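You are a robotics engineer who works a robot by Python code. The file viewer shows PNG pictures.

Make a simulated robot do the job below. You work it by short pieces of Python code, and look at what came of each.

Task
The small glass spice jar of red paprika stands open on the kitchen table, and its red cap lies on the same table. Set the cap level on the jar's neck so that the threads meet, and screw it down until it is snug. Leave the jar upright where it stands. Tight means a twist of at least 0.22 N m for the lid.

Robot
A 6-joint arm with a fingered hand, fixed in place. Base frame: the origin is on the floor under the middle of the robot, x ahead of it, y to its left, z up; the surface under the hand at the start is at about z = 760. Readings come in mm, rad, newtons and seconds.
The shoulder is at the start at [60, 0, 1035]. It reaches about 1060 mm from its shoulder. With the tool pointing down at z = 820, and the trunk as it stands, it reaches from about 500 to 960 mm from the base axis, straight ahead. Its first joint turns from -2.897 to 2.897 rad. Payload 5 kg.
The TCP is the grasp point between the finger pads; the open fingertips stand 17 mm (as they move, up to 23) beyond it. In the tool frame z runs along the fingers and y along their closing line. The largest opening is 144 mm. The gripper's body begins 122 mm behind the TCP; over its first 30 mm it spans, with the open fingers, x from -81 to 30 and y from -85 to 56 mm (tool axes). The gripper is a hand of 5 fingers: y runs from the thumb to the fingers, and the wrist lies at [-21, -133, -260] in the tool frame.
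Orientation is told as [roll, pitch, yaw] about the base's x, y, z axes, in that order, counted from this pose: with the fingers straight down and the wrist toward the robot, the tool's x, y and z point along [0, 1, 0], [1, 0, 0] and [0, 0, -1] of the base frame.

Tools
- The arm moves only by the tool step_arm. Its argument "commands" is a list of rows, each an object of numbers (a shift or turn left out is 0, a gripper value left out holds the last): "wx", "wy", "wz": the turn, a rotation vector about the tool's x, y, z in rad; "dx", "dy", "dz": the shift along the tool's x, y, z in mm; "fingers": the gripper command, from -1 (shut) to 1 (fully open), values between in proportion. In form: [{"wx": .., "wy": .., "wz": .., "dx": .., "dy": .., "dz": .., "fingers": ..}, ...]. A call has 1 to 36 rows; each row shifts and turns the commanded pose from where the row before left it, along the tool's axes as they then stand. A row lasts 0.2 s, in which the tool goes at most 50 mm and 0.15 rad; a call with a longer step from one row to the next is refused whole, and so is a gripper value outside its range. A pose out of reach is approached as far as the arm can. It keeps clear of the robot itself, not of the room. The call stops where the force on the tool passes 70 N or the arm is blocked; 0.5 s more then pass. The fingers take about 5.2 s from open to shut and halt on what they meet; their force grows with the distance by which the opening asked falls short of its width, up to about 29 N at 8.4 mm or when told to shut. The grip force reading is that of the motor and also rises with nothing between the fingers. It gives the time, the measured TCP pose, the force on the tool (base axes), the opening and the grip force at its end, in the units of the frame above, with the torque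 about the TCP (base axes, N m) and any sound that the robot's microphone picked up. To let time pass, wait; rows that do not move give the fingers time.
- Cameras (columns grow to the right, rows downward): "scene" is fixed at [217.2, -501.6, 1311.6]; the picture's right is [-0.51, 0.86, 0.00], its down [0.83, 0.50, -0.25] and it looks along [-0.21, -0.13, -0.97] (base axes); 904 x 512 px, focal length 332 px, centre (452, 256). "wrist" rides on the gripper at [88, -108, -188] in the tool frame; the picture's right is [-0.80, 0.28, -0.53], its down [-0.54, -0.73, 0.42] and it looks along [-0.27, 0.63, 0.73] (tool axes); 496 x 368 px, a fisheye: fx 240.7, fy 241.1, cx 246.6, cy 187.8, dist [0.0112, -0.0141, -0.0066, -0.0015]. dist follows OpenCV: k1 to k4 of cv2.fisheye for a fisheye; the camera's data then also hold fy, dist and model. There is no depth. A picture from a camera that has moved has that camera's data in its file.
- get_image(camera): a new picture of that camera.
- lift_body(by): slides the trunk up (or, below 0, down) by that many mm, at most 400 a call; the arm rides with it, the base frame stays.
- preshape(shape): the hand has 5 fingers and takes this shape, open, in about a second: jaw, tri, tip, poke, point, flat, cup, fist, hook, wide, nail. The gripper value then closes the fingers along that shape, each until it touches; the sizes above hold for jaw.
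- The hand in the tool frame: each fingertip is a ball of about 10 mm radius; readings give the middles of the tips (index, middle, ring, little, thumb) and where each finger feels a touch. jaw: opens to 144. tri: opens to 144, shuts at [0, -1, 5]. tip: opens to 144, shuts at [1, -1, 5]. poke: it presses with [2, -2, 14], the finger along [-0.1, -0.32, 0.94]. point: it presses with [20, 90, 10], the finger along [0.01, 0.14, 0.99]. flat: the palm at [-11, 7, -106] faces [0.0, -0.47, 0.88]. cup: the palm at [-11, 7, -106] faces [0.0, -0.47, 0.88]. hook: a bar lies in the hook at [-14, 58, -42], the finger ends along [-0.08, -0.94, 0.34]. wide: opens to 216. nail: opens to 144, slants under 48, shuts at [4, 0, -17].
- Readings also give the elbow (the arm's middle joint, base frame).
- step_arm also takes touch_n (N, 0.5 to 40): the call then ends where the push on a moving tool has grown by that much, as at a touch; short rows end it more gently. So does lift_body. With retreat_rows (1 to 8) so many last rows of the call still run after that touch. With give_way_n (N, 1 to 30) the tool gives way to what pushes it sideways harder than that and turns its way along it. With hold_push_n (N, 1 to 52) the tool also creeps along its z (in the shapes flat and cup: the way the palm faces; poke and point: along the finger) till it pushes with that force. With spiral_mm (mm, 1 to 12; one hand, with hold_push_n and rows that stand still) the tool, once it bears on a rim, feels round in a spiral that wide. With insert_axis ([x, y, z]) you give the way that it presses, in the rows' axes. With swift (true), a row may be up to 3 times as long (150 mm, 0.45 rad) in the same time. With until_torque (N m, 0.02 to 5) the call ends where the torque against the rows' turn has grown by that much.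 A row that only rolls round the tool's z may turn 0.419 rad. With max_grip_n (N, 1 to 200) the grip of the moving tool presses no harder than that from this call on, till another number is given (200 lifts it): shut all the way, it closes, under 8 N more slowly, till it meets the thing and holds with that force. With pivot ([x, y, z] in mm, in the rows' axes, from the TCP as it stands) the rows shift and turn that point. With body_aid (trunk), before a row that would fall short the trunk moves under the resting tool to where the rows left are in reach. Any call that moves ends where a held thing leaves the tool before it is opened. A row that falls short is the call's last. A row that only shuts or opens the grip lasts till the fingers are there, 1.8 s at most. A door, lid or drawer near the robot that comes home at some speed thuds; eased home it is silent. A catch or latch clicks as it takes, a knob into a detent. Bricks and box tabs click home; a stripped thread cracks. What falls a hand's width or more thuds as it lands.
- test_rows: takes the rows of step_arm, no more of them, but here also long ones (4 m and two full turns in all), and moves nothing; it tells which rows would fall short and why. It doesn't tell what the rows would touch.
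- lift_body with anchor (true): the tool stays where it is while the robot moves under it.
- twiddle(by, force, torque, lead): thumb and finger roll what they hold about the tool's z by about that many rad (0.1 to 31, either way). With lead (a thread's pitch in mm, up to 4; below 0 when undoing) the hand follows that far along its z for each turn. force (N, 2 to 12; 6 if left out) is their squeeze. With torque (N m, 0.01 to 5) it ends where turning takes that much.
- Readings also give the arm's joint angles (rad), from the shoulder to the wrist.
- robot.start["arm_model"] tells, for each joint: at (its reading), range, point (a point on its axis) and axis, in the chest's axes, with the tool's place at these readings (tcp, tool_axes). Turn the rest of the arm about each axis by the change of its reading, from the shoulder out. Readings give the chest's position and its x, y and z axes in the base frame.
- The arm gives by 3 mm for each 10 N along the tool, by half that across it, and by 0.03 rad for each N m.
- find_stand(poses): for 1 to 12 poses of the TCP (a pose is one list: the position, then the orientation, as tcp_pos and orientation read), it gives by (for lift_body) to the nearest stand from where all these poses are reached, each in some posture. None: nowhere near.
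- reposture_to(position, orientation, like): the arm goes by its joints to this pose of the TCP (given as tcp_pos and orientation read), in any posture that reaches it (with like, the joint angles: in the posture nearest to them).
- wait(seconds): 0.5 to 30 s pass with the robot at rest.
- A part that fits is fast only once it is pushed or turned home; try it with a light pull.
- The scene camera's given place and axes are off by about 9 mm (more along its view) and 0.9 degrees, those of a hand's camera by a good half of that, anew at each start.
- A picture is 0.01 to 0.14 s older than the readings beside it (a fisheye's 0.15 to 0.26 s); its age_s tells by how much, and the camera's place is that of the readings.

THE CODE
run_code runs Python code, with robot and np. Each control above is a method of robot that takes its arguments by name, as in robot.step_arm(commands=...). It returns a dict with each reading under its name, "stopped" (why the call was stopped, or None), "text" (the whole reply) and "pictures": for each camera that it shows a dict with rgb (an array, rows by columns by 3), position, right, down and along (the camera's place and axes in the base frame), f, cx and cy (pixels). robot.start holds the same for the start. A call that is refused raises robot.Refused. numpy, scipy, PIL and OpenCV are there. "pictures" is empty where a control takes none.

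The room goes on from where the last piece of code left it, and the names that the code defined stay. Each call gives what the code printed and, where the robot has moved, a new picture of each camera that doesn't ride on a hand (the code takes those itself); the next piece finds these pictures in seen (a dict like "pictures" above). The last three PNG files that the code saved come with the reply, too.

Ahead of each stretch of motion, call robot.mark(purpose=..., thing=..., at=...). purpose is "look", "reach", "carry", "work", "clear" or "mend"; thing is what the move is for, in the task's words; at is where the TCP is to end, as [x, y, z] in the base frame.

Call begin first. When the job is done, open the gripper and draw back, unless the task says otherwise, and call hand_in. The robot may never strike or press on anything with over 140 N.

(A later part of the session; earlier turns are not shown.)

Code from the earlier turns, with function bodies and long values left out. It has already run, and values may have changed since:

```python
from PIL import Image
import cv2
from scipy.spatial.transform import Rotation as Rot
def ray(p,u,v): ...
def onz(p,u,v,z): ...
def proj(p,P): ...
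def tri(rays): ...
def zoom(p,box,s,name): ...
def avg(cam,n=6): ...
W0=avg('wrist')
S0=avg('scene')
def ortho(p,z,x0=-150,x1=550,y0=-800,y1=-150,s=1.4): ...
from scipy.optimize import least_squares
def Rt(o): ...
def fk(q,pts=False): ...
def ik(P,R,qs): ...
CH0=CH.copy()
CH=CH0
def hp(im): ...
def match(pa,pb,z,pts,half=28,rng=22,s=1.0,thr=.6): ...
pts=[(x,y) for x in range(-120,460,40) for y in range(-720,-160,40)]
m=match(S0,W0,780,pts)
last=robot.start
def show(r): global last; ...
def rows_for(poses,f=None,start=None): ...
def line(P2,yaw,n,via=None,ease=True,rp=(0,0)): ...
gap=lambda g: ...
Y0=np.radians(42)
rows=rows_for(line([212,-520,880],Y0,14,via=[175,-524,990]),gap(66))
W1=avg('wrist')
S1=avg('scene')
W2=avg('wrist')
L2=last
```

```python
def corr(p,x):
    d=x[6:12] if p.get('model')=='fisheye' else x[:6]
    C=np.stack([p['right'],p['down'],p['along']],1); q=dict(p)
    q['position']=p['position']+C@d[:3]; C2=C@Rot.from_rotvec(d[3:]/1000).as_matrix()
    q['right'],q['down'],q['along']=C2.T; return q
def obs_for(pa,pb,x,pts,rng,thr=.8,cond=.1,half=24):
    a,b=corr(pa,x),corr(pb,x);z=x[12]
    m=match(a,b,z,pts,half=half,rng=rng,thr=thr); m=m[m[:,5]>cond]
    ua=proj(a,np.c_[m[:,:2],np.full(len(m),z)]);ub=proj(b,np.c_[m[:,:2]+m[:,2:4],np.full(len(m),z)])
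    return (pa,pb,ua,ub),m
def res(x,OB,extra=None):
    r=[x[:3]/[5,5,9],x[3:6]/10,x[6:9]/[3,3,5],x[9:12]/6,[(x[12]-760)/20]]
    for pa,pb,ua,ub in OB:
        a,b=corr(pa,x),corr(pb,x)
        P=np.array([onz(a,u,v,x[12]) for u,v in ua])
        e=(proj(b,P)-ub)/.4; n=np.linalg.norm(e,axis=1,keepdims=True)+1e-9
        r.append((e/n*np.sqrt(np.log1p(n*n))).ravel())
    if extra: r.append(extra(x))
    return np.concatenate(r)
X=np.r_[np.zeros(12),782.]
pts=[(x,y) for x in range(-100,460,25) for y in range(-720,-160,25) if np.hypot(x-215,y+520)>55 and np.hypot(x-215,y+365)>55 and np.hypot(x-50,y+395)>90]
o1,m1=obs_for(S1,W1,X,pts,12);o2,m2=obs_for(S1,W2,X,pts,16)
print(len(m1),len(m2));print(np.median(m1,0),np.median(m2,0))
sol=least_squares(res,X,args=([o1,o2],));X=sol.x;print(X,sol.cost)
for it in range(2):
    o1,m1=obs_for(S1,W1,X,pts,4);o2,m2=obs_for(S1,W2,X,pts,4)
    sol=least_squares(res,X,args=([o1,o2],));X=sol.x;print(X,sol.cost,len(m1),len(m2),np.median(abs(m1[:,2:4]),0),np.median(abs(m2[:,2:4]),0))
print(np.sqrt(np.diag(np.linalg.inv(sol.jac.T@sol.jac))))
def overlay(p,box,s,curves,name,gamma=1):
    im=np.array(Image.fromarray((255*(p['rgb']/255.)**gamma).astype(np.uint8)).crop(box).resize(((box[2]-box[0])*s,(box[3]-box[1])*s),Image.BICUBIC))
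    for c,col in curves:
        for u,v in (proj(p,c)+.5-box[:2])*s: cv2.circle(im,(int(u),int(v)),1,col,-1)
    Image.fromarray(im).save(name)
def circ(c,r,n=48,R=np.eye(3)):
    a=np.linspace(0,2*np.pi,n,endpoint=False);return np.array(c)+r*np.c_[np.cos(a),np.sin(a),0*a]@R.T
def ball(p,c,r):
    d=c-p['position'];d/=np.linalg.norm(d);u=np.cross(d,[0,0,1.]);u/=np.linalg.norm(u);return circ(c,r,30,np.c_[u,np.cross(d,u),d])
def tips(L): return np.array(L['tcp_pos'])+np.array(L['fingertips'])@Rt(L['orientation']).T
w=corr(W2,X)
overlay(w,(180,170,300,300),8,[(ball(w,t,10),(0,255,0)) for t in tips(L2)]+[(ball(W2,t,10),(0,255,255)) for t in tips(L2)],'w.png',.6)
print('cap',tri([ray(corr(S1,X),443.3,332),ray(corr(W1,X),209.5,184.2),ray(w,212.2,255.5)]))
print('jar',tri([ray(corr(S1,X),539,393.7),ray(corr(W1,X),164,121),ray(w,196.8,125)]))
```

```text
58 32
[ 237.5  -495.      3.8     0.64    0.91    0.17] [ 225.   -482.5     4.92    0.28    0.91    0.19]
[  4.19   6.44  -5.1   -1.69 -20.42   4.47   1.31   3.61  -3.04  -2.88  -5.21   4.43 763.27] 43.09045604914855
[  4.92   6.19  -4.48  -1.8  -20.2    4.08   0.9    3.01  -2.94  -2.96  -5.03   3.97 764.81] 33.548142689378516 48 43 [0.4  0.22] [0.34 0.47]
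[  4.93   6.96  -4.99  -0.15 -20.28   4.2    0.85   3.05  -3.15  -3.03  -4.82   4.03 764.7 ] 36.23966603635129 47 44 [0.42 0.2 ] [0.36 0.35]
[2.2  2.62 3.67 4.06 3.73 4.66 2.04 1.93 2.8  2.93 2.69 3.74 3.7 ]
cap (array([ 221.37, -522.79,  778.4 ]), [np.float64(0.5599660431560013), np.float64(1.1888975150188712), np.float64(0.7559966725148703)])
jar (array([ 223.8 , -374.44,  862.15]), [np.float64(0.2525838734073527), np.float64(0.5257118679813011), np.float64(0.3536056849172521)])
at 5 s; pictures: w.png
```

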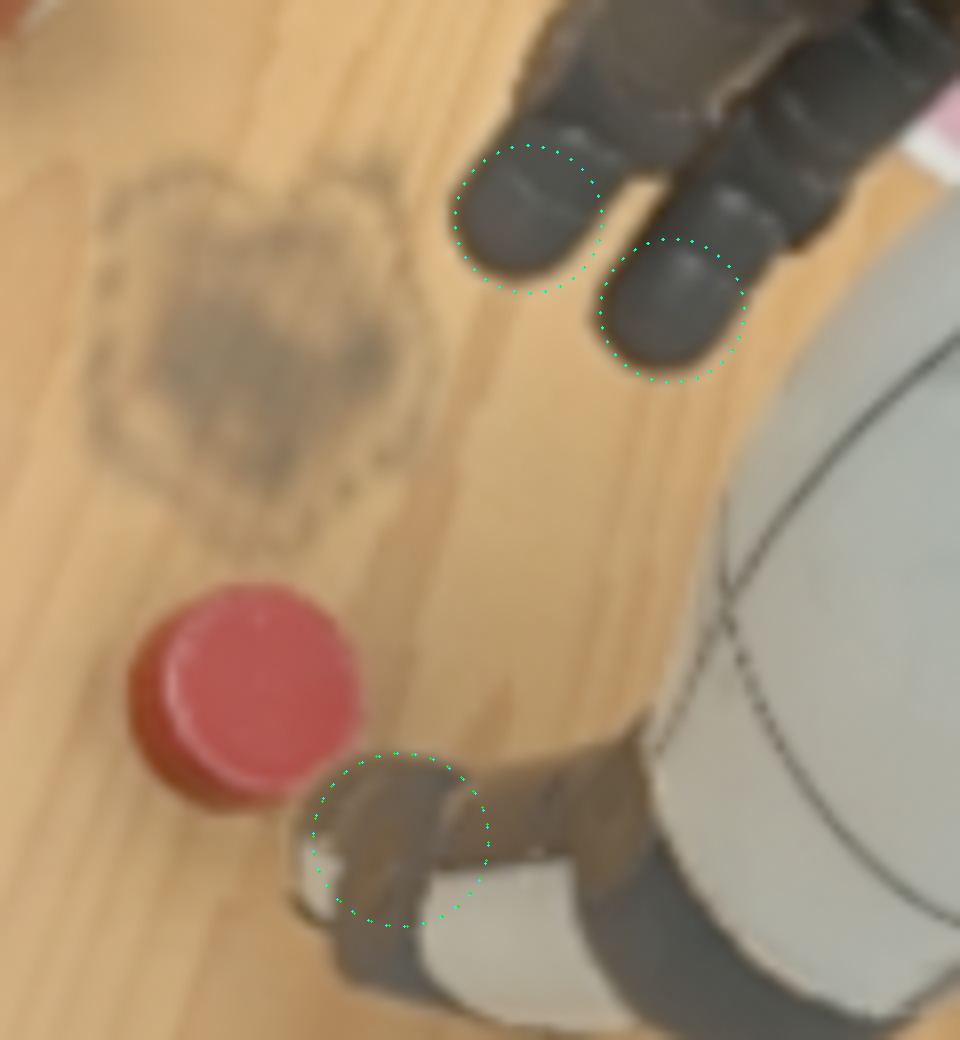

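```python
def ex(x):
    return ((proj(corr(W2,x),tips(L2)[:2])-[[243.9,196.2],[262.0,207.8]])/1.0).ravel()
sol=least_squares(res,X,args=([o1,o2],ex));X=sol.x;print(X)
w=corr(W2,X);sc=corr(S1,X);w1=corr(W1,X)
C,e=tri([ray(sc,443.3,332),ray(w1,209.3,184.2),ray(w,212.4,255.4)]);print(C,e)
J,e=tri([ray(sc,539,393.7),ray(w1,164,121),ray(w,196.8,125)]);print(J,e)
G=(0,255,0);B=(0,255,255);zt=X[12]
cc=[(circ(C,19.3),G),(circ([C[0],C[1],zt],19.3),B)]
jj=[(circ(J,17),G),(circ([J[0],J[1],zt],21),B)]
overlay(w,(185,232,240,282),16,cc,'a.png');overlay(w,(150,105,225,185),12,jj,'b.png')
overlay(sc,(420,310,565,415),9,cc+jj,'c.png')
```

```text
[  3.89   6.16  -7.74  -0.14 -20.26   5.03   2.05   3.6   -5.02  -2.34  -3.95   4.96 765.23]
[ 222.   -523.84  778.67] [np.float64(0.45182539131884153), np.float64(1.1720757265217818), np.float64(1.0162857374302325)]
[ 224.4  -374.96  863.02] [np.float64(0.28067721507407195), np.float64(0.6447991805194485), np.float64(0.4295059439031512)]
at 5 s; pictures: a.png, b.png, c.png
```

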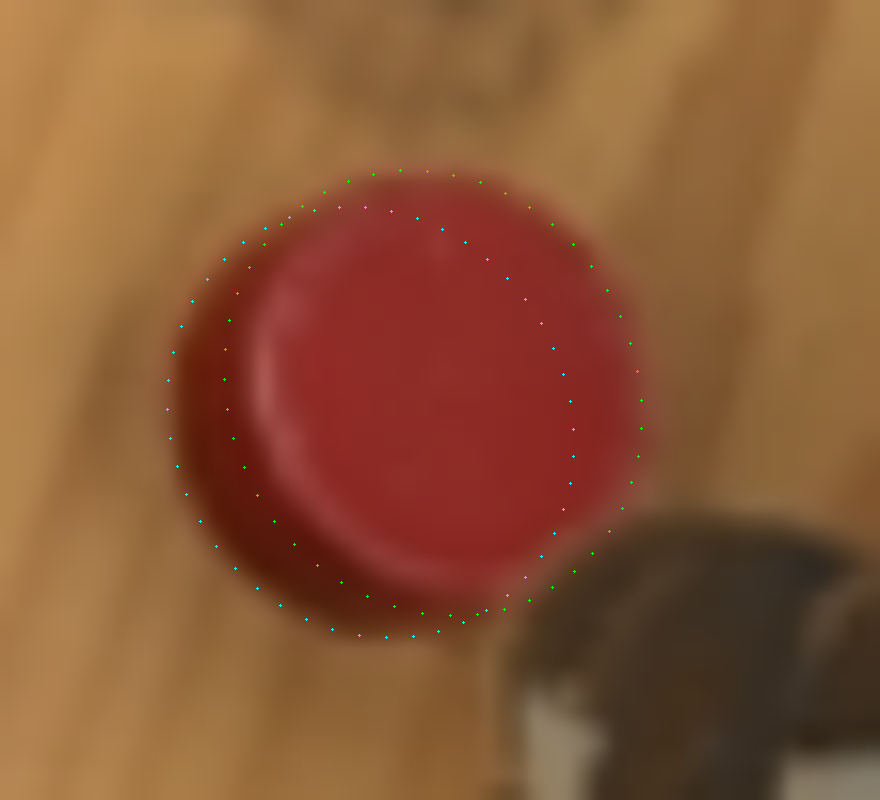

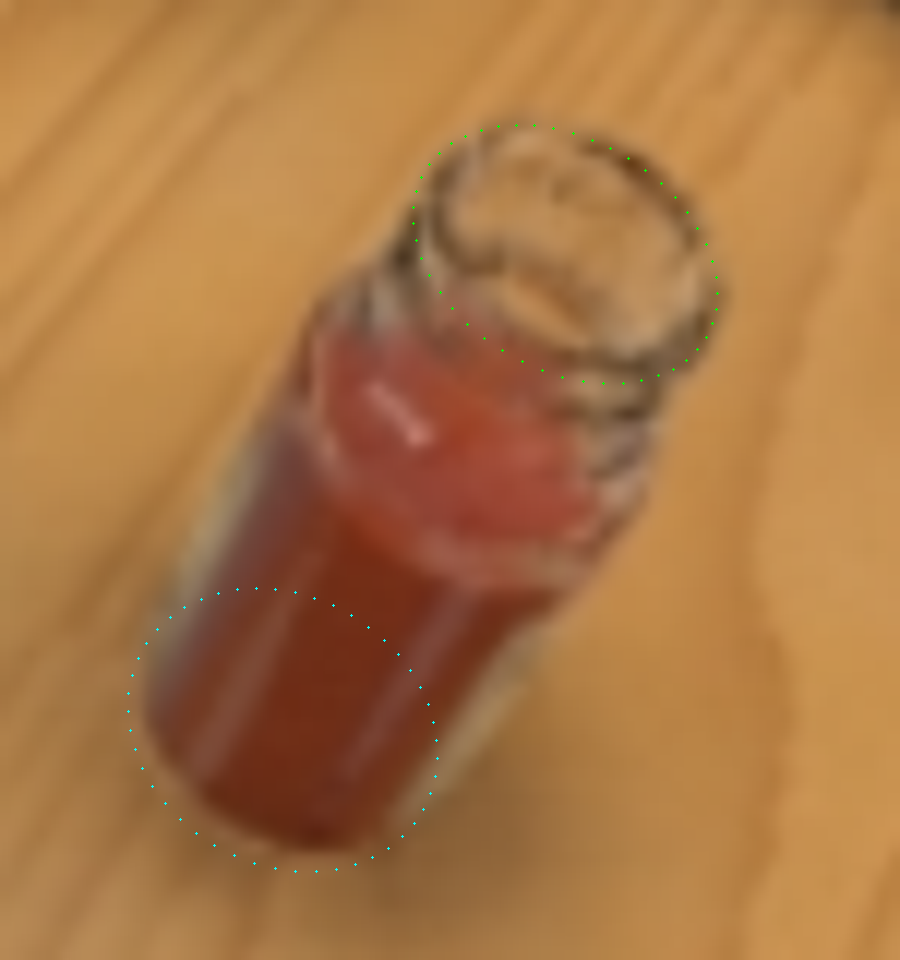

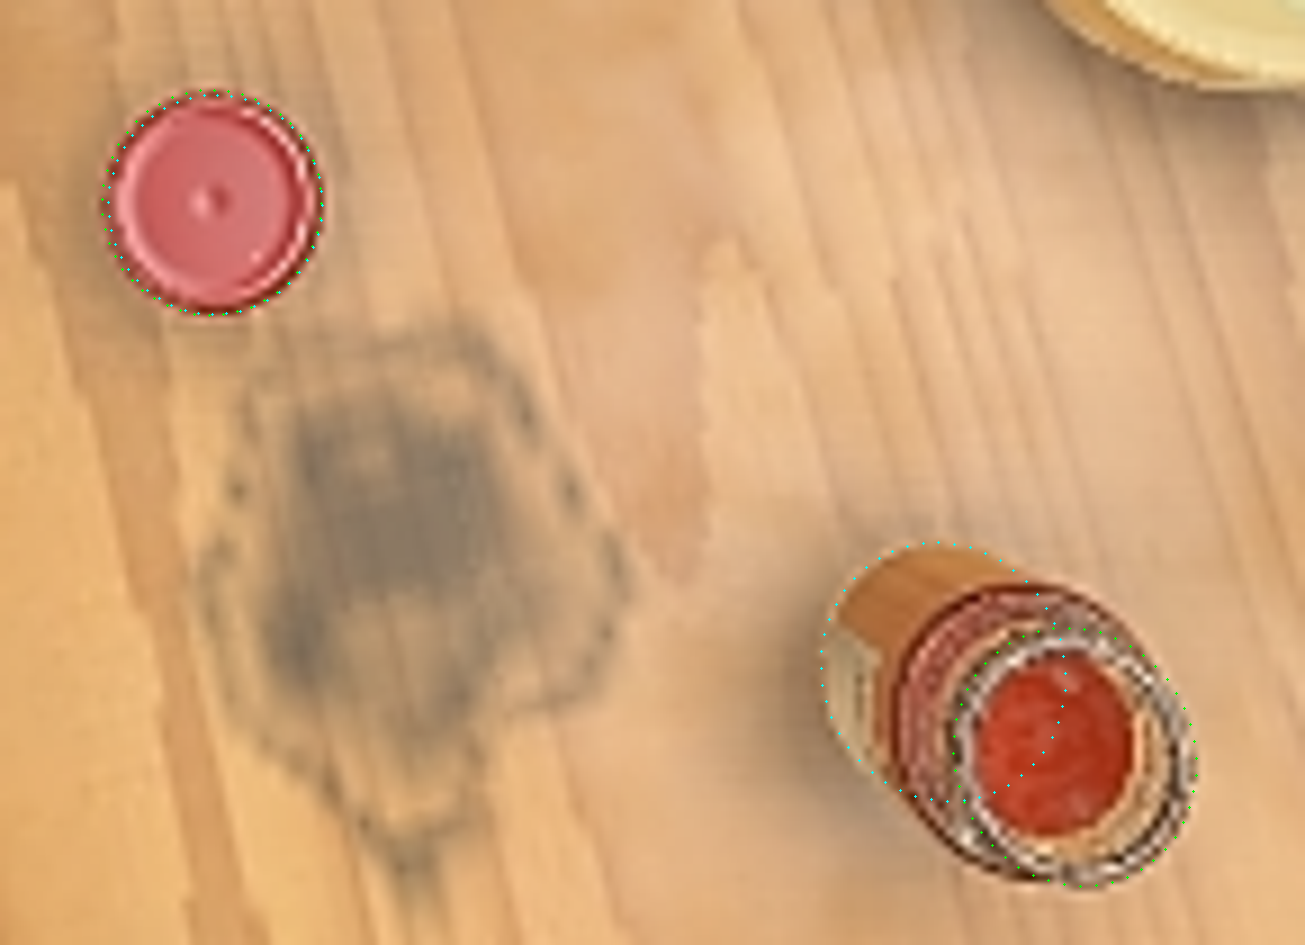

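```python
robot.mark(purpose='reach',thing='red cap',at=[221,-524,782])
show(robot.step_arm(commands=rows_for(line([221,-524.3,792],Y0,7,via=[221,-524.3,835]),gap(60))))
W3=avg('wrist');L3=last
o3,m3=obs_for(S1,W3,X,pts,6);print(len(m3),np.median(m3,0))
sol=least_squares(res,X,args=([o1,o2,o3],ex));X=sol.x;print(X)
w=corr(W2,X);sc=corr(S1,X);w1=corr(W1,X);w3=corr(W3,X);zt=X[12]
C,e=tri([ray(sc,443.3,332),ray(w1,209.3,184.2),ray(w,213,255.2)]);print(C,e)
J,e=tri([ray(sc,539,393.7),ray(w1,164,121),ray(w,196.8,125)]);print(J,e)
cc=[(circ(C,19.3),G),(circ([C[0],C[1],zt],19.3),B)]
overlay(w3,(190,170,290,295),8,cc+[(ball(w3,t,10),G) for t in tips(L3)],'a.png',.7)
zoom(W3,(0,0,496,368),3,'w.png')
```

```text
t: 7.0
tcp_pos: [219.4, -524.5, 792.5]
orientation: [-0.004, -0.001, 0.733]
force: [-0.8, 0.1, -0.1]
torque: [-0.04, -0.01, 0.0]
finger_gap: 59.6
grasp_force: 0.1
shape: tri
fingertips: [[12.2, 40.1, 5.6], [-12.9, 41.0, 5.1], [-35.0, -10.4, -77.5], [-52.1, -11.9, -87.2], [0.5, -40.9, 4.3]]
joint angles: [1.452, 0.775, 0.0, 1.417, 0.026, 1.658, -2.902]
elbow: [93.8, -273.7, 1261.8]
joints allow a turn about the tool's z of: [1.92, 0.0]
trunk travel left (down, up): [-444.0, 146.0]
chest position: [-0.4, -1.8, 1035.1]
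chest axes: [[1.0, 0.0, 0.0001], [0.0, 1.0, 0.0015], [-0.0001, -0.0015, 1.0]]
20 [ 250.   -532.5    -1.16   -1.55    0.95    0.15]
[  4.8    6.51  -8.32   1.1  -21.77   7.04   2.01   3.09  -5.31  -4.22  -3.67   5.79 764.79]
[ 222.02 -524.07  778.91] [np.float64(0.49273658084640026), np.float64(1.5597633179243962), np.float64(1.584183276784863)]
[ 224.48 -375.02  863.02] [np.float64(0.3681861833277713), np.float64(0.8205711043528799), np.float64(0.5255807876995288)]
at 7 s; pictures: scene, a.png, w.png
```

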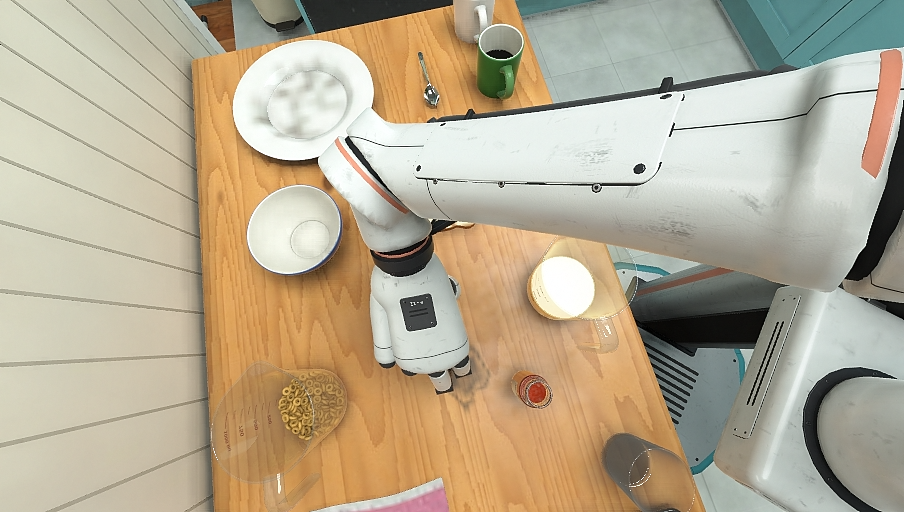

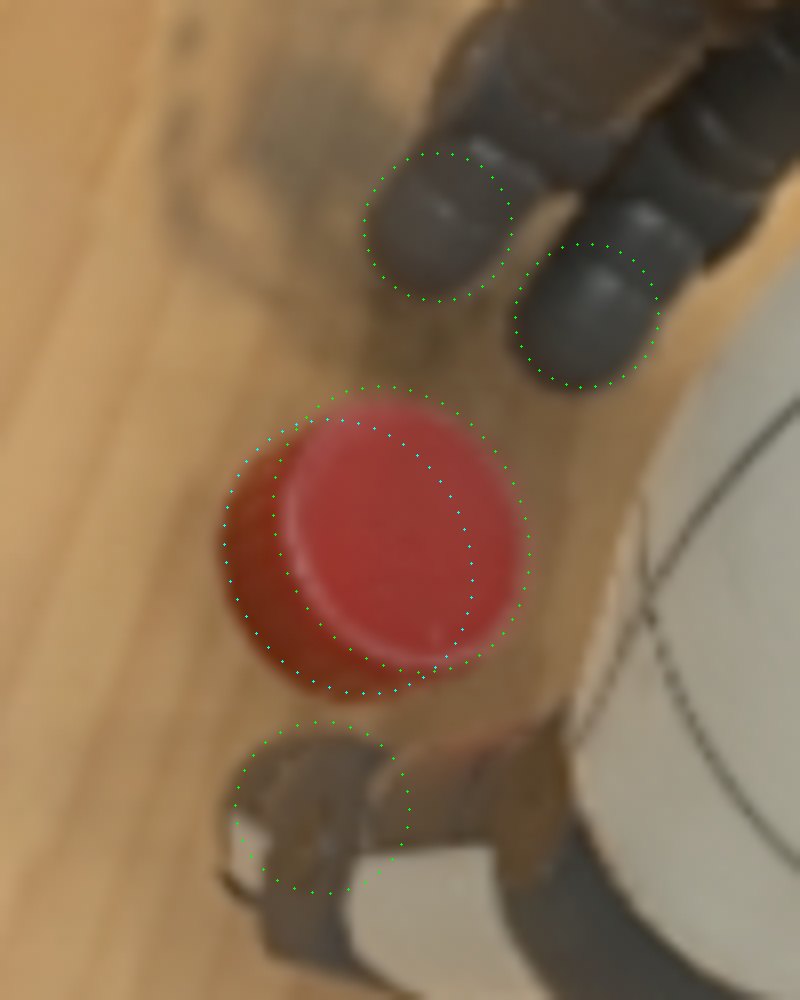

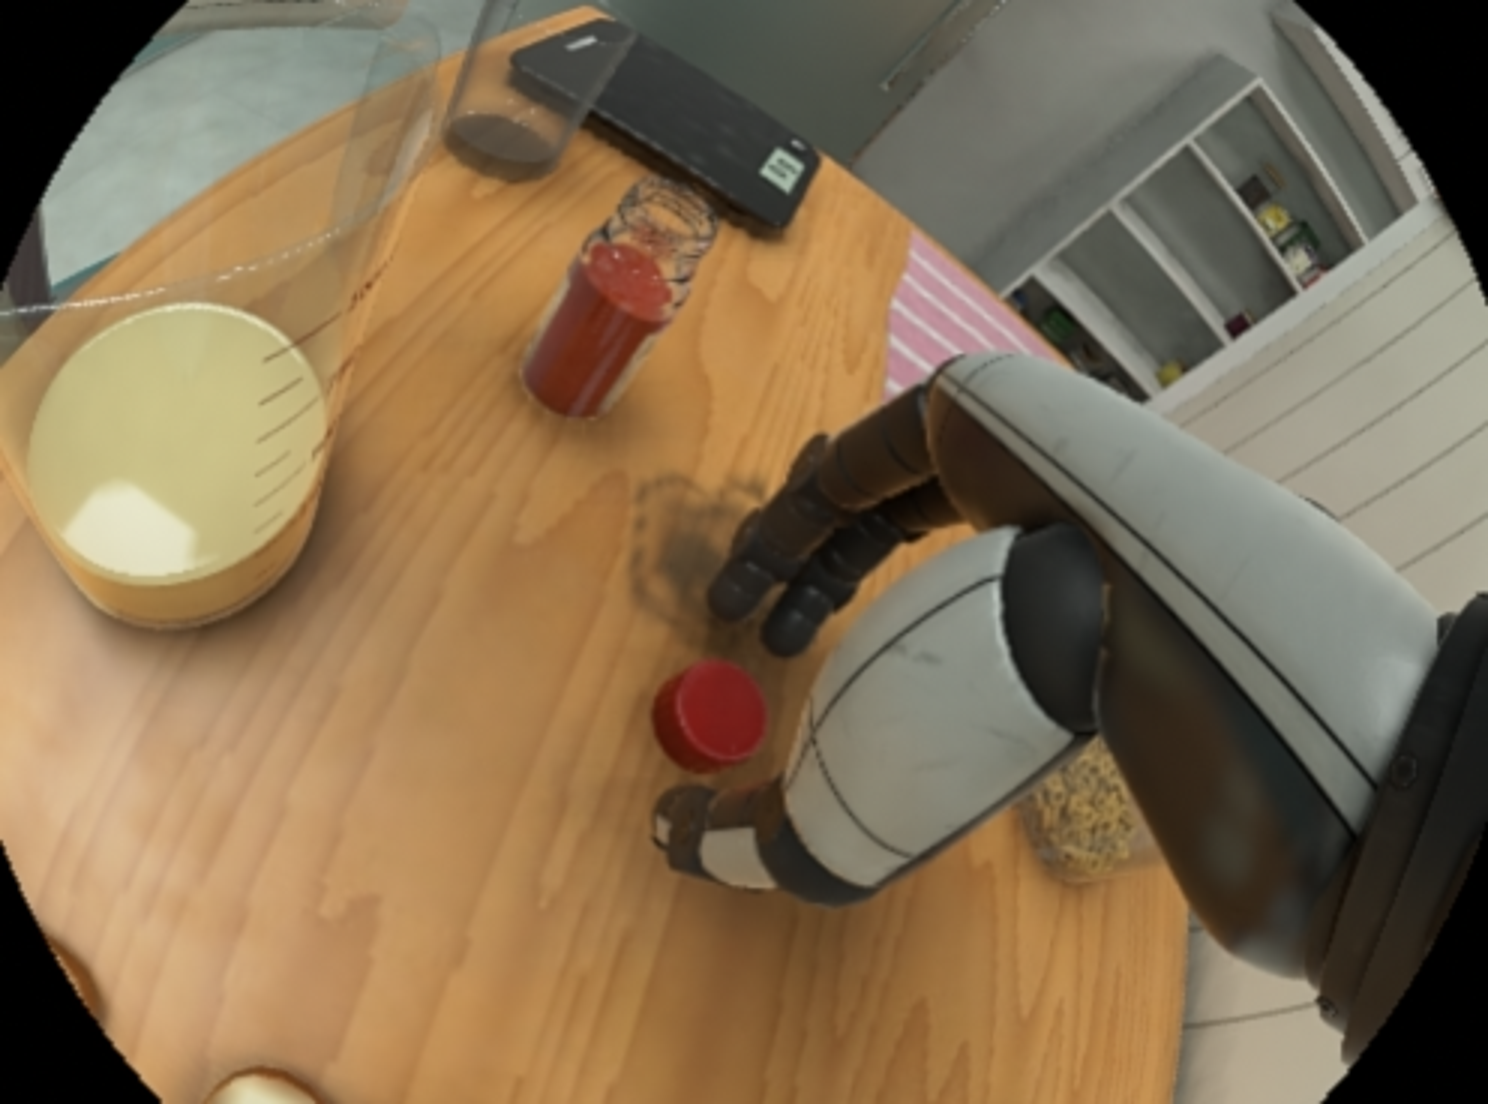

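```python
R=Rt(last['orientation']);d=R.T@np.array([.7,-.7,0])
rows=[dict(dx=d[0],dy=d[1],dz=3.),dict(dz=3.),dict(dz=2.)]+[dict(dz=1.)]*12+[dict(dz=-1.)]
show(robot.step_arm(commands=rows,touch_n=2.5,retreat_rows=1))
W4=avg('wrist');L4=last;w4=corr(W4,X)
overlay(w4,(190,170,290,295),8,cc+[(ball(w4,t,10),G) for t in tips(L4)],'a.png',.7)
```

```text
t: 10.1
tcp_pos: [220.3, -524.6, 777.1]
orientation: [-0.004, -0.001, 0.733]
force: [-0.2, -1.1, -0.2]
torque: [0.05, 0.04, -0.02]
finger_gap: 59.6
grasp_force: 0.1
shape: tri
fingertips: [[12.2, 40.1, 5.6], [-12.9, 41.0, 5.1], [-35.0, -10.4, -77.5], [-52.1, -11.9, -87.2], [0.5, -40.9, 4.3]]
joint angles: [1.454, 0.798, 0.0, 1.419, 0.04, 1.63, -2.904]
elbow: [91.9, -281.0, 1256.1]
joints allow a turn about the tool's z of: [1.745, 0.0]
a touch in row 12; it went on from row 16
trunk travel left (down, up): [-444.0, 146.0]
chest position: [-0.4, -1.8, 1035.1]
chest axes: [[1.0, 0.0, 0.0001], [0.0, 1.0, 0.0015], [-0.0001, -0.0015, 1.0]]
at 10 s; pictures: scene, a.png
```

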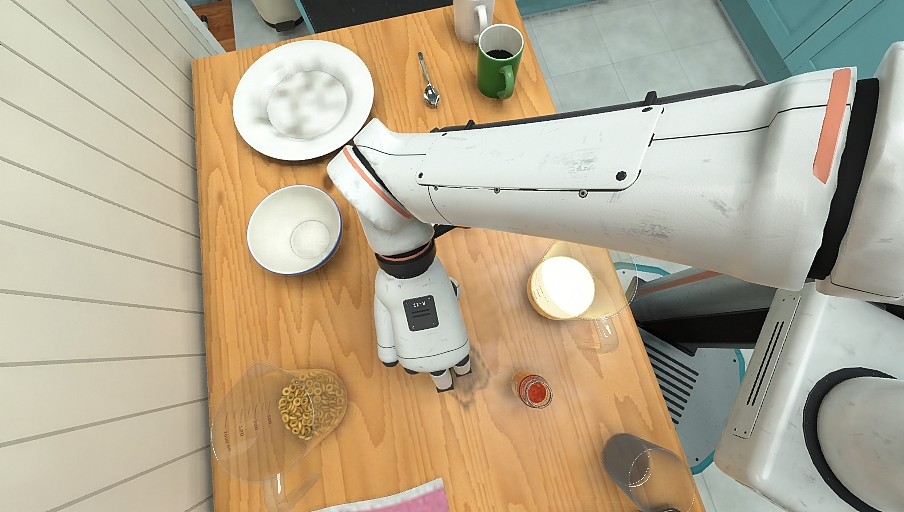

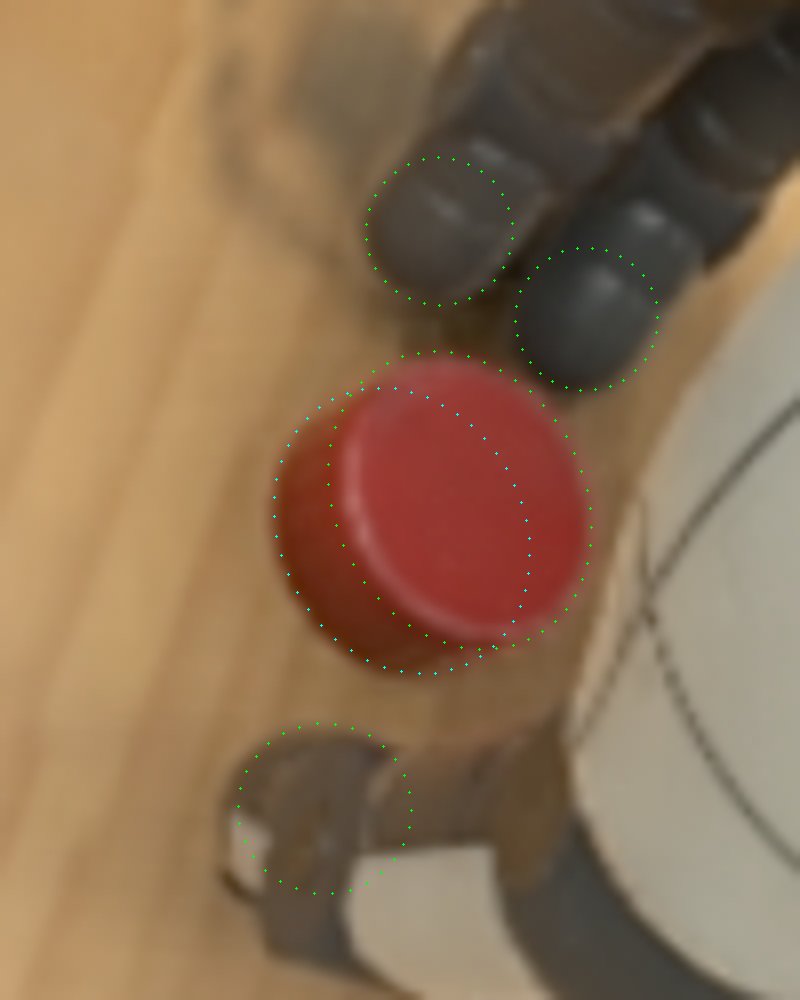

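```python
show(robot.step_arm(commands=[dict(fingers=-1)],max_grip_n=14))
W5=avg('wrist');L5=last;w5=corr(W5,X)
overlay(w5,(190,170,290,295),8,cc+[(ball(w5,t,10),G) for t in tips(L5)],'a.png',.7)
```

```text
t: 12.2
tcp_pos: [220.3, -524.5, 777.2]
orientation: [-0.004, -0.001, 0.733]
force: [0.5, 0.5, -0.5]
mean force: [-0.05, -0.08, 0.3]
torque: [0.04, 0.0, 0.03]
finger_gap: 31.0
grasp_force: 9.7
shape: tri
fingertips: [[12.3, 23.0, 6.2], [-13.5, 24.9, 6.2], [-34.9, -10.4, -86.7], [-50.3, -9.8, -93.8], [0.7, -27.9, 3.7]]
touch: [[6.4, 16.2, 4.9], [-10.7, 17.8, 4.5], -, -, [-1.6, -19.2, 3.5]]
joint angles: [1.454, 0.798, 0.0, 1.419, 0.04, 1.63, -2.904]
elbow: [91.9, -281.0, 1256.1]
joints allow a turn about the tool's z of: [1.745, 0.0]
trunk travel left (down, up): [-444.0, 146.0]
chest position: [-0.4, -1.7, 1035.1]
chest axes: [[1.0, 0.0, 0.0001], [0.0, 1.0, 0.0015], [-0.0001, -0.0015, 1.0]]
at 12 s; pictures: scene, a.png
```

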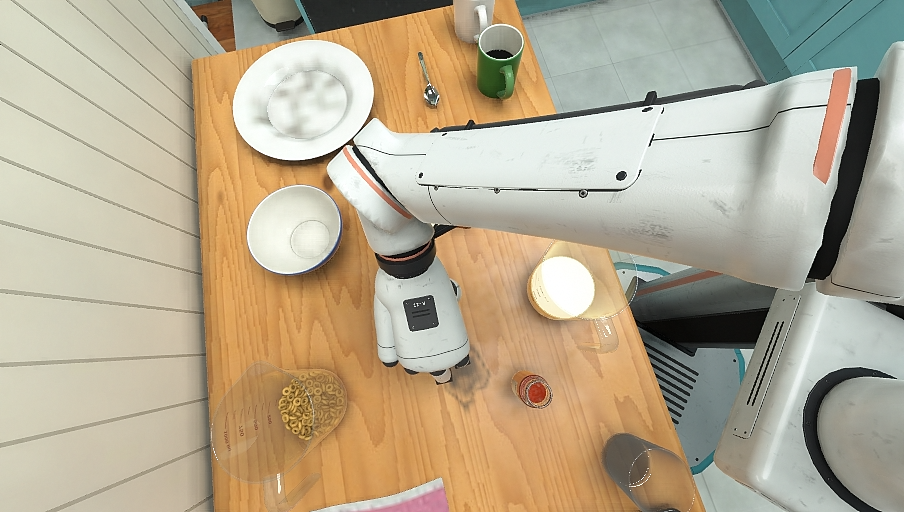

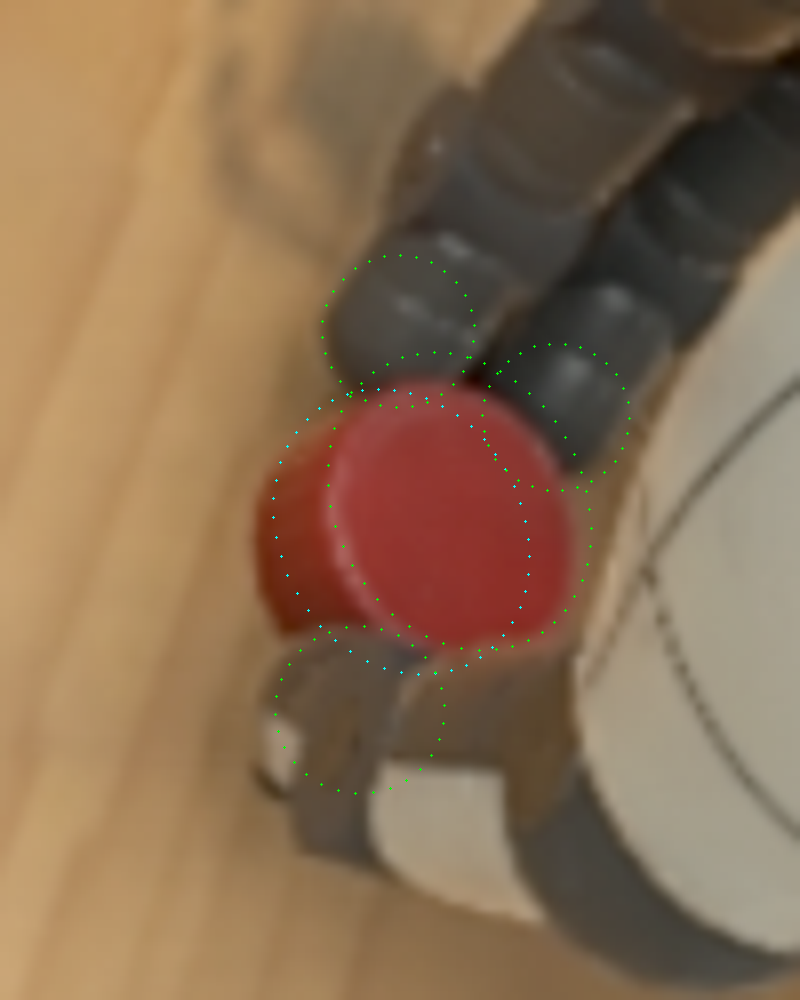

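```python
def circ3(p):
    p=np.array(p)[:,:2];A=np.c_[2*p,np.ones(3)];s=np.linalg.solve(A,(p**2).sum(1));return s[:2],np.sqrt(s[2]+s[:2]@s[:2])
def capc(L): return circ3(np.array(L['fingertips'])[[0,1,4]])
c,_=capc(L5);print(capc(L5))
T=np.array([224,-375,893])-Rt([0,0,Y0])@np.r_[c,0]
robot.mark(purpose='carry',thing='red cap',at=[float(T[0]),float(T[1]),870])
show(robot.step_arm(commands=rows_for(line(T,Y0,15,via=[220.3,-524.5,940]))))
W6=avg('wrist');S6=avg('scene');L6=last;w6=corr(W6,X);print(capc(L6),T)
def capcurves(L,c,z0=1,z1=16,r=19.3):
    R=Rt(L['orientation']);P=np.array(L['tcp_pos'])
    return [(circ(P+R@np.r_[c,z0],r,R=R),G),(circ(P+R@np.r_[c,z1],r,R=R),B)]
jj=[(circ(J,17),G),(circ([J[0],J[1],zt],21),B)]
overlay(w6,(170,180,290,295),9,capcurves(L6,capc(L6)[0])+jj,'a.png',.8)
```

```text
(array([-2.39, -0.42]), np.float64(27.650877409320135))
t: 15.7
tcp_pos: [221.3, -372.7, 895.6]
orientation: [-0.001, 0.001, 0.733]
force: [0.4, 0.3, -0.9]
torque: [-0.02, 0.01, 0.02]
finger_gap: 27.9
grasp_force: 13.7
shape: tri
fingertips: [[11.7, 21.7, 5.3], [-12.2, 24.7, 4.4], [-35.1, -6.2, -92.8], [-51.4, -8.7, -100.4], [0.7, -27.9, 3.7]]
touch: [[8.0, 16.1, 4.9], [-9.6, 17.4, 5.2], -, -, [-0.7, -20.5, 3.9]]
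joint angles: [1.41, 0.258, 0.0, 1.944, 0.058, 1.623, -2.861]
elbow: [80.8, -127.0, 1366.5]
joints allow a turn about the tool's z of: [1.571, -0.175]
trunk travel left (down, up): [-444.0, 146.0]
chest position: [-0.4, -1.1, 1035.2]
chest axes: [[1.0, 0.0, 0.0001], [0.0, 1.0, 0.0009], [-0.0001, -0.0009, 1.0]]
(array([-3.29, -1.  ]), np.float64(27.197847952978496)) [ 222.71 -372.94  893.  ]
at 16 s; pictures: scene, a.png
```

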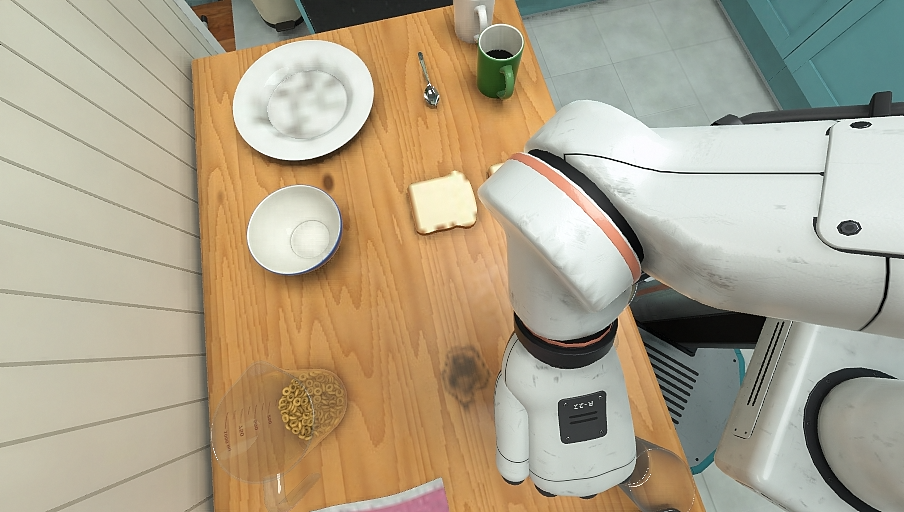

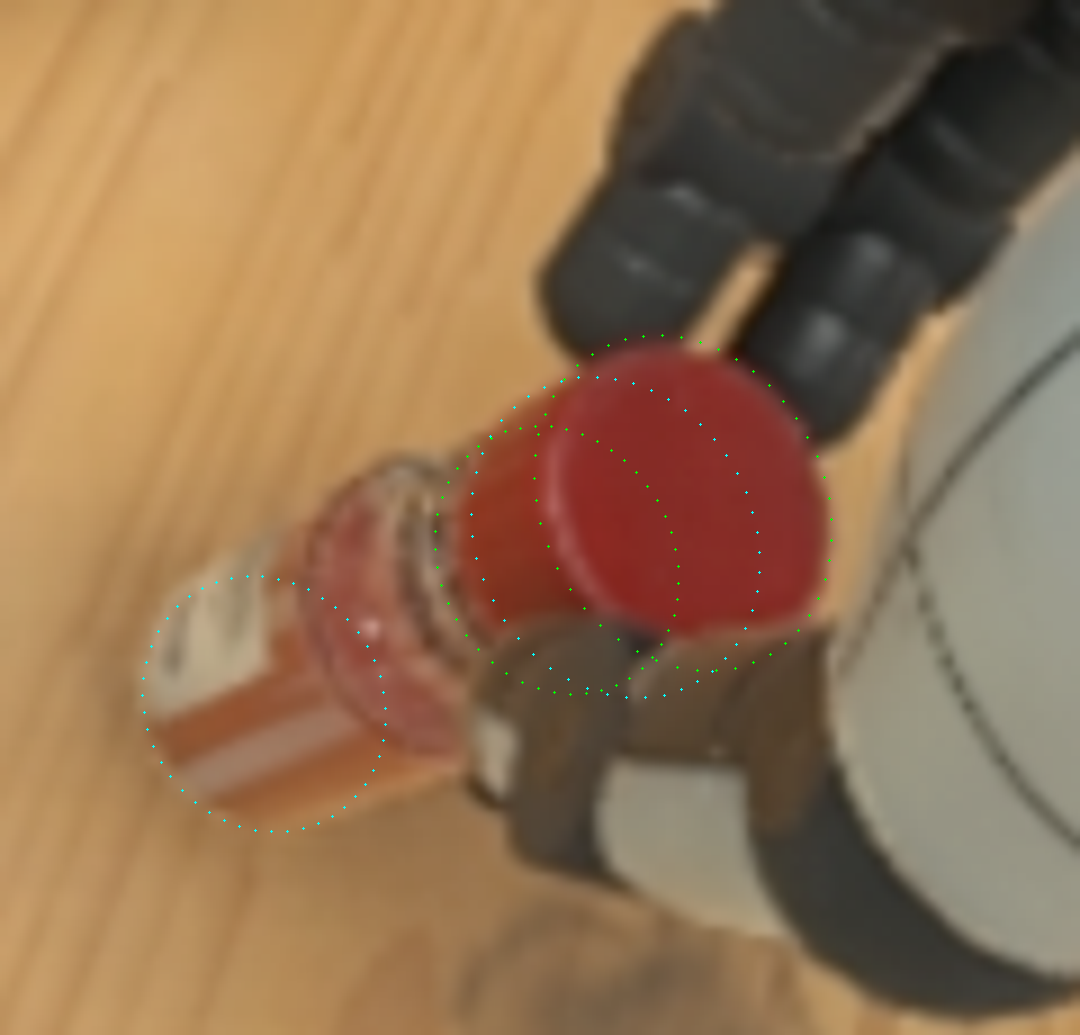

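```python
box=(212,205,272,262)
ims=[np.array(Image.fromarray((255*(p['rgb']/255.)**.7).astype(np.uint8)).crop(box).resize((720,684),Image.BICUBIC)) for p in (W5,W6)]
for im in ims:
    im[::60,::4]=(0,255,0);im[::4,::60]=(0,255,0)
Image.fromarray(np.hstack(ims)).save('a.png')
pts2=[(x,y) for x in range(20,420,15) for y in range(-680,-200,15) if np.hypot(x-222,y+524)>55 and np.hypot(x-224,y+365)>55 and np.hypot(x-55,y+395)>95]
VW=[W1,W2,W3,W4,W6];OB=[]
for p in VW:
    o,m=obs_for(S1,p,X,pts2,5,thr=.85);OB.append(o);print(len(m),np.median(m,0))
def xv(x,i): y=x[:13].copy();y[6:12]+=x[13+6*i:19+6*i];return y
def res2(x):
    r=[x[:3]/[5,5,9],x[3:6]/10,x[6:9]/[3,3,5],x[9:12]/6,[(x[12]-761.3)/1.0],(x[13:].reshape(-1,6)/[.7,.7,.7,2.5,2.5,2.5]).ravel(),ex(x[:13])]
    a=corr(S1,x)
    for i,(pa,pb,ua,ub) in enumerate(OB):
        d=((ua[:,:1]-a['cx'])*a['right']+(ua[:,1:]-a['cy'])*a['down'])/a['f']+a['along']
        P=a['position']+d*((x[12]-a['position'][2])/d[:,2:])
        e=(proj(corr(pb,xv(x,i)),P)-ub)/.5; n=np.linalg.norm(e,axis=1,keepdims=True)+1e-9
        r.append((e/n*np.sqrt(np.log1p(n*n))).ravel())
    return np.concatenate(r)
sol=least_squares(res2,np.r_[X,np.zeros(30)]);XX=sol.x;print(XX[:13],'\n',XX[13:].reshape(-1,6),sol.cost)
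print(np.sqrt(np.diag(np.linalg.inv(sol.jac.T@sol.jac)))[:13])
V=[corr(p,xv(XX,i)) for i,p in enumerate(VW)];sc=corr(S1,XX);zt=XX[12]
C,e=tri([ray(sc,443.3,332),ray(V[0],209.3,184.2),ray(V[1],213,255.2),ray(V[2],240,235.9),ray(V[3],247.7,231.9)]);print(C,e)
J,e=tri([ray(sc,539,393.7),ray(V[0],164,121),ray(V[1],196.8,125)]);print(J,e)
jj=[(circ(J,16.5),G),(circ([J[0],J[1],zt],21),B),(circ([J[0],J[1],zt+68],21),B)]
overlay(V[2],(165,50,250,150),10,jj,'b.png');overlay(V[4],(178,210,270,280),12,jj,'c.png')
```

```text
114 [ 245.   -470.     -0.05    0.04    0.93    0.22]
75 [ 230.   -470.      0.13    0.19    0.95    0.22]
38 [ 237.5  -530.     -0.89   -1.18    0.94    0.17]
47 [ 230.   -530.     -1.26   -0.57    0.92    0.19]
69 [ 230.   -440.     -1.92    1.27    0.95    0.25]
[  4.87   7.27  -6.99  -1.26 -24.98   3.4    1.9    4.57  -2.67  -0.42  -2.37   3.53 761.45] 
 [[ 0.1  -0.06 -0.42 -0.7  -2.56 -0.08]
 [-0.13  0.55 -0.06 -0.9  -1.27 -0.23]
 [ 0.07 -0.25  0.34  1.96  0.73  2.26]
 [-0.13 -0.45 -0.08 -0.29  1.1   0.07]
 [ 0.11  0.53  0.17 -0.36  1.33 -1.39]] 93.84769946989677
[1.56 1.93 1.76 2.87 2.74 3.57 0.91 0.8  1.53 2.22 2.31 2.96 0.91]
[ 223.98 -524.14  776.49] [np.float64(0.357580392191398), np.float64(1.8866984312487376), np.float64(1.1381949904922386), np.float64(0.4027780783540987), np.float64(0.4471221492861726)]
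[ 225.82 -374.85  860.02] [np.float64(0.44932791139621436), np.float64(0.7047520714992377), np.float64(0.2749539616157684)]
at 16 s; pictures: a.png, b.png, c.png
```

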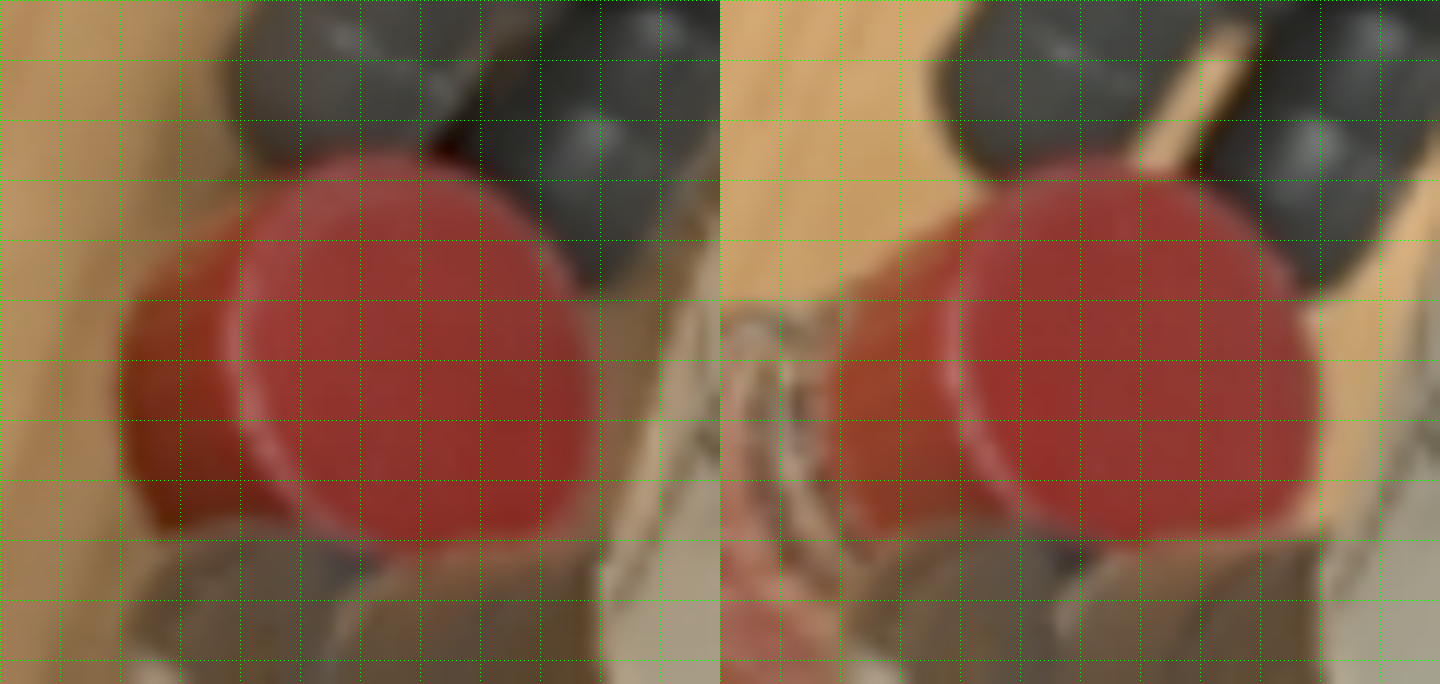

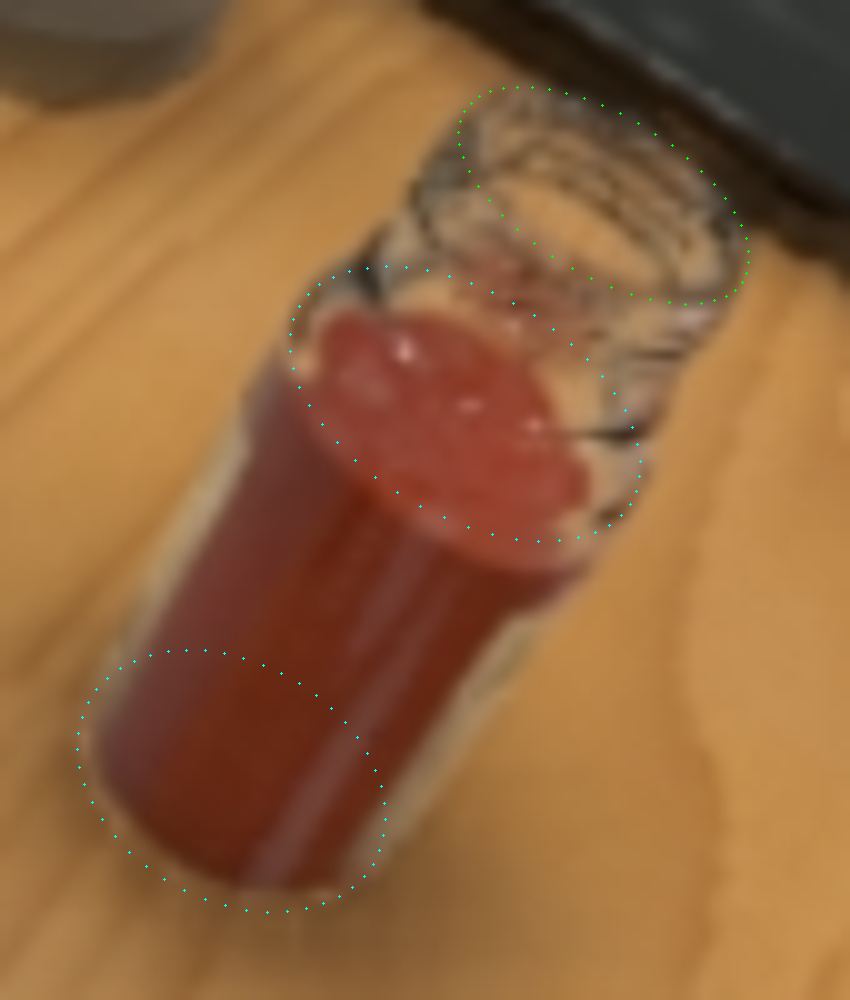

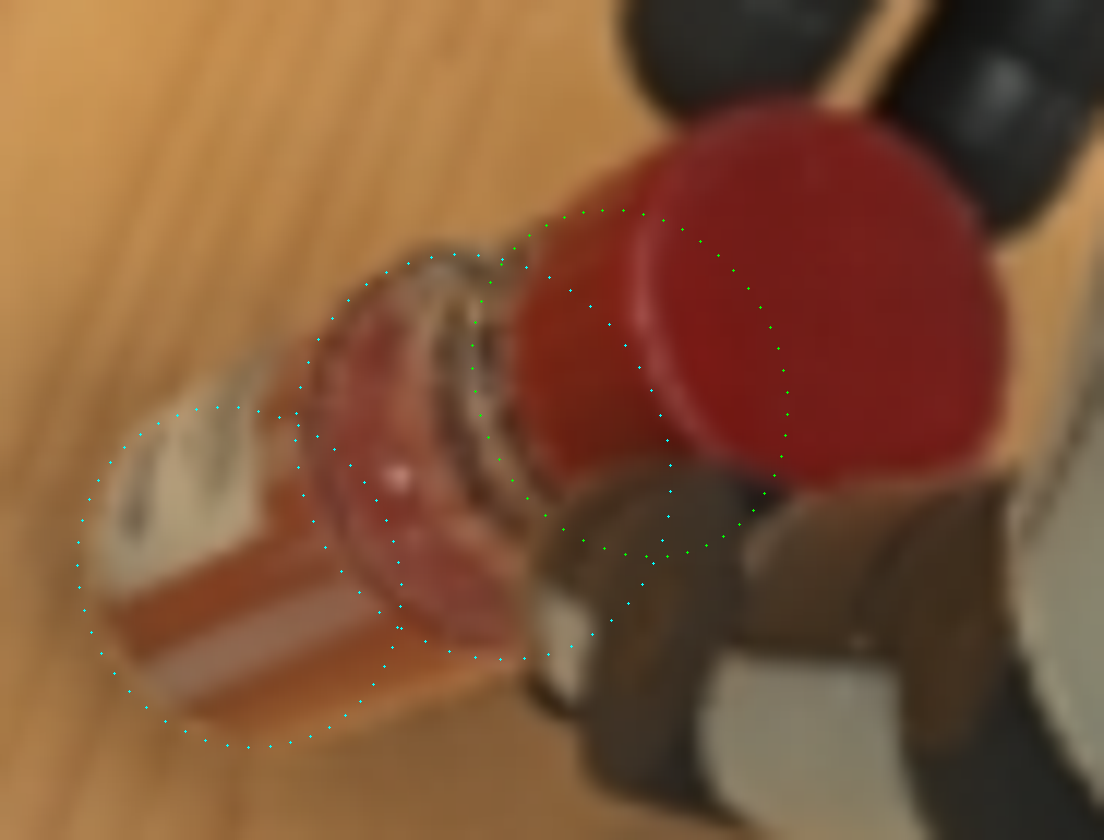

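```python
from scipy.spatial import ConvexHull
from scipy.ndimage import map_coordinates,gaussian_filter1d
def capsil(p,Pb,R,r,h,fl=1.5):
    pts=np.vstack([circ(Pb+R@[0,0,z],rr,90,R) for z,rr in ((0,r),(h-fl,r),(h-.3*fl,r-.3*fl),(h,r-fl))])
    return ConvexHull(proj(p,pts)).equations
def edges(p,eq,c0,angs):
    g=p['rgb'].astype(float)@[.3,.59,.11];out=[]
    for a in np.radians(angs):
        d=np.array([np.cos(a),np.sin(a)]);den=eq[:,:2]@d;t0=np.min((-(eq[:,:2]@c0+eq[:,2])/den)[den>1e-6])
        t=t0+np.arange(-3,3.01,.1);q=c0+t[:,None]*d
        v=map_coordinates(g,[q[:,1],q[:,0]],order=3);dv=gaussian_filter1d(v,4,order=1);out.append(q[np.argmax(dv)])
    return np.array(out)
sd=lambda eq,E:(E@eq[:,:2].T+eq[:,2]).max(1)
I=np.eye(3);Pb=np.r_[C[:2],zt]
E=[edges(p,capsil(p,Pb,I,19.3,16),proj(p,Pb+[0,0,8])[0],a) for p,a in ((V[1],range(80,360,8)),(V[2],list(range(0,240,8))+list(range(320,360,8))),(V[3],range(10,230,8)))]
f=lambda x:np.concatenate([sd(capsil(p,np.r_[x[:2],zt],I,x[2],x[3]),e) for p,e in zip(V[1:4],E)])
s_=least_squares(f,[*C[:2],19.3,16],loss='soft_l1',f_scale=.3);print('cap on table',s_.x,np.median(abs(s_.fun)));rc,hc=s_.x[2:]
v5=corr(W5,xv(XX,3))
for p,L,an in ((v5,L5,list(range(150,230,5))+list(range(-25,20,5))),(V[4],L6,list(range(160,238,5))+list(range(-28,20,5)))):
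    R=Rt(L['orientation']);P=np.array(L['tcp_pos']);Pb=P+R@[-2.5,-.5,15.8]
    e=edges(p,capsil(p,Pb,I,rc,hc),proj(p,Pb+[0,0,8])[0],an)
    f=lambda x:sd(capsil(p,P+R@[x[0],x[1],15.8],I,rc,hc),e)
    s_=least_squares(f,[-2.5,-.5],loss='soft_l1',f_scale=.3);print(s_.x,s_.fun.round(1),P+R@[*s_.x,15.8])
overlay(V[4],(178,210,280,280),12,capcurves(L6,s_.x,15.8-hc+1,15.8,rc),'c.png')
```

```text
cap on table [ 223.66 -524.27   18.96   15.51] 0.23005378054357095
[-1.53 -1.84] [ 0.1  0.1  0.2  0.4  0.  -0.   0.   0.   0.3  0.5  0.4  0.5  0.4  0.2 -1.8 -0.6 -0.5  0.2  0.5  0.3  0.5  0.3  0.4  3.5  3.3] [ 220.02 -526.9   761.4 ]
[-3.75 -2.61] [ 2.   0.9  0.3  0.   0.4 -0.2  2.1  2.8  1.5  0.3 -0.1 -0.   0.  -0.  -0.2 -0.2 -0.4 -0.6  2.8  1.1  0.9  1.2  1.   0.8  0.8  0.7] [ 221.87 -377.26  879.81]
at 16 s; pictures: c.png
```

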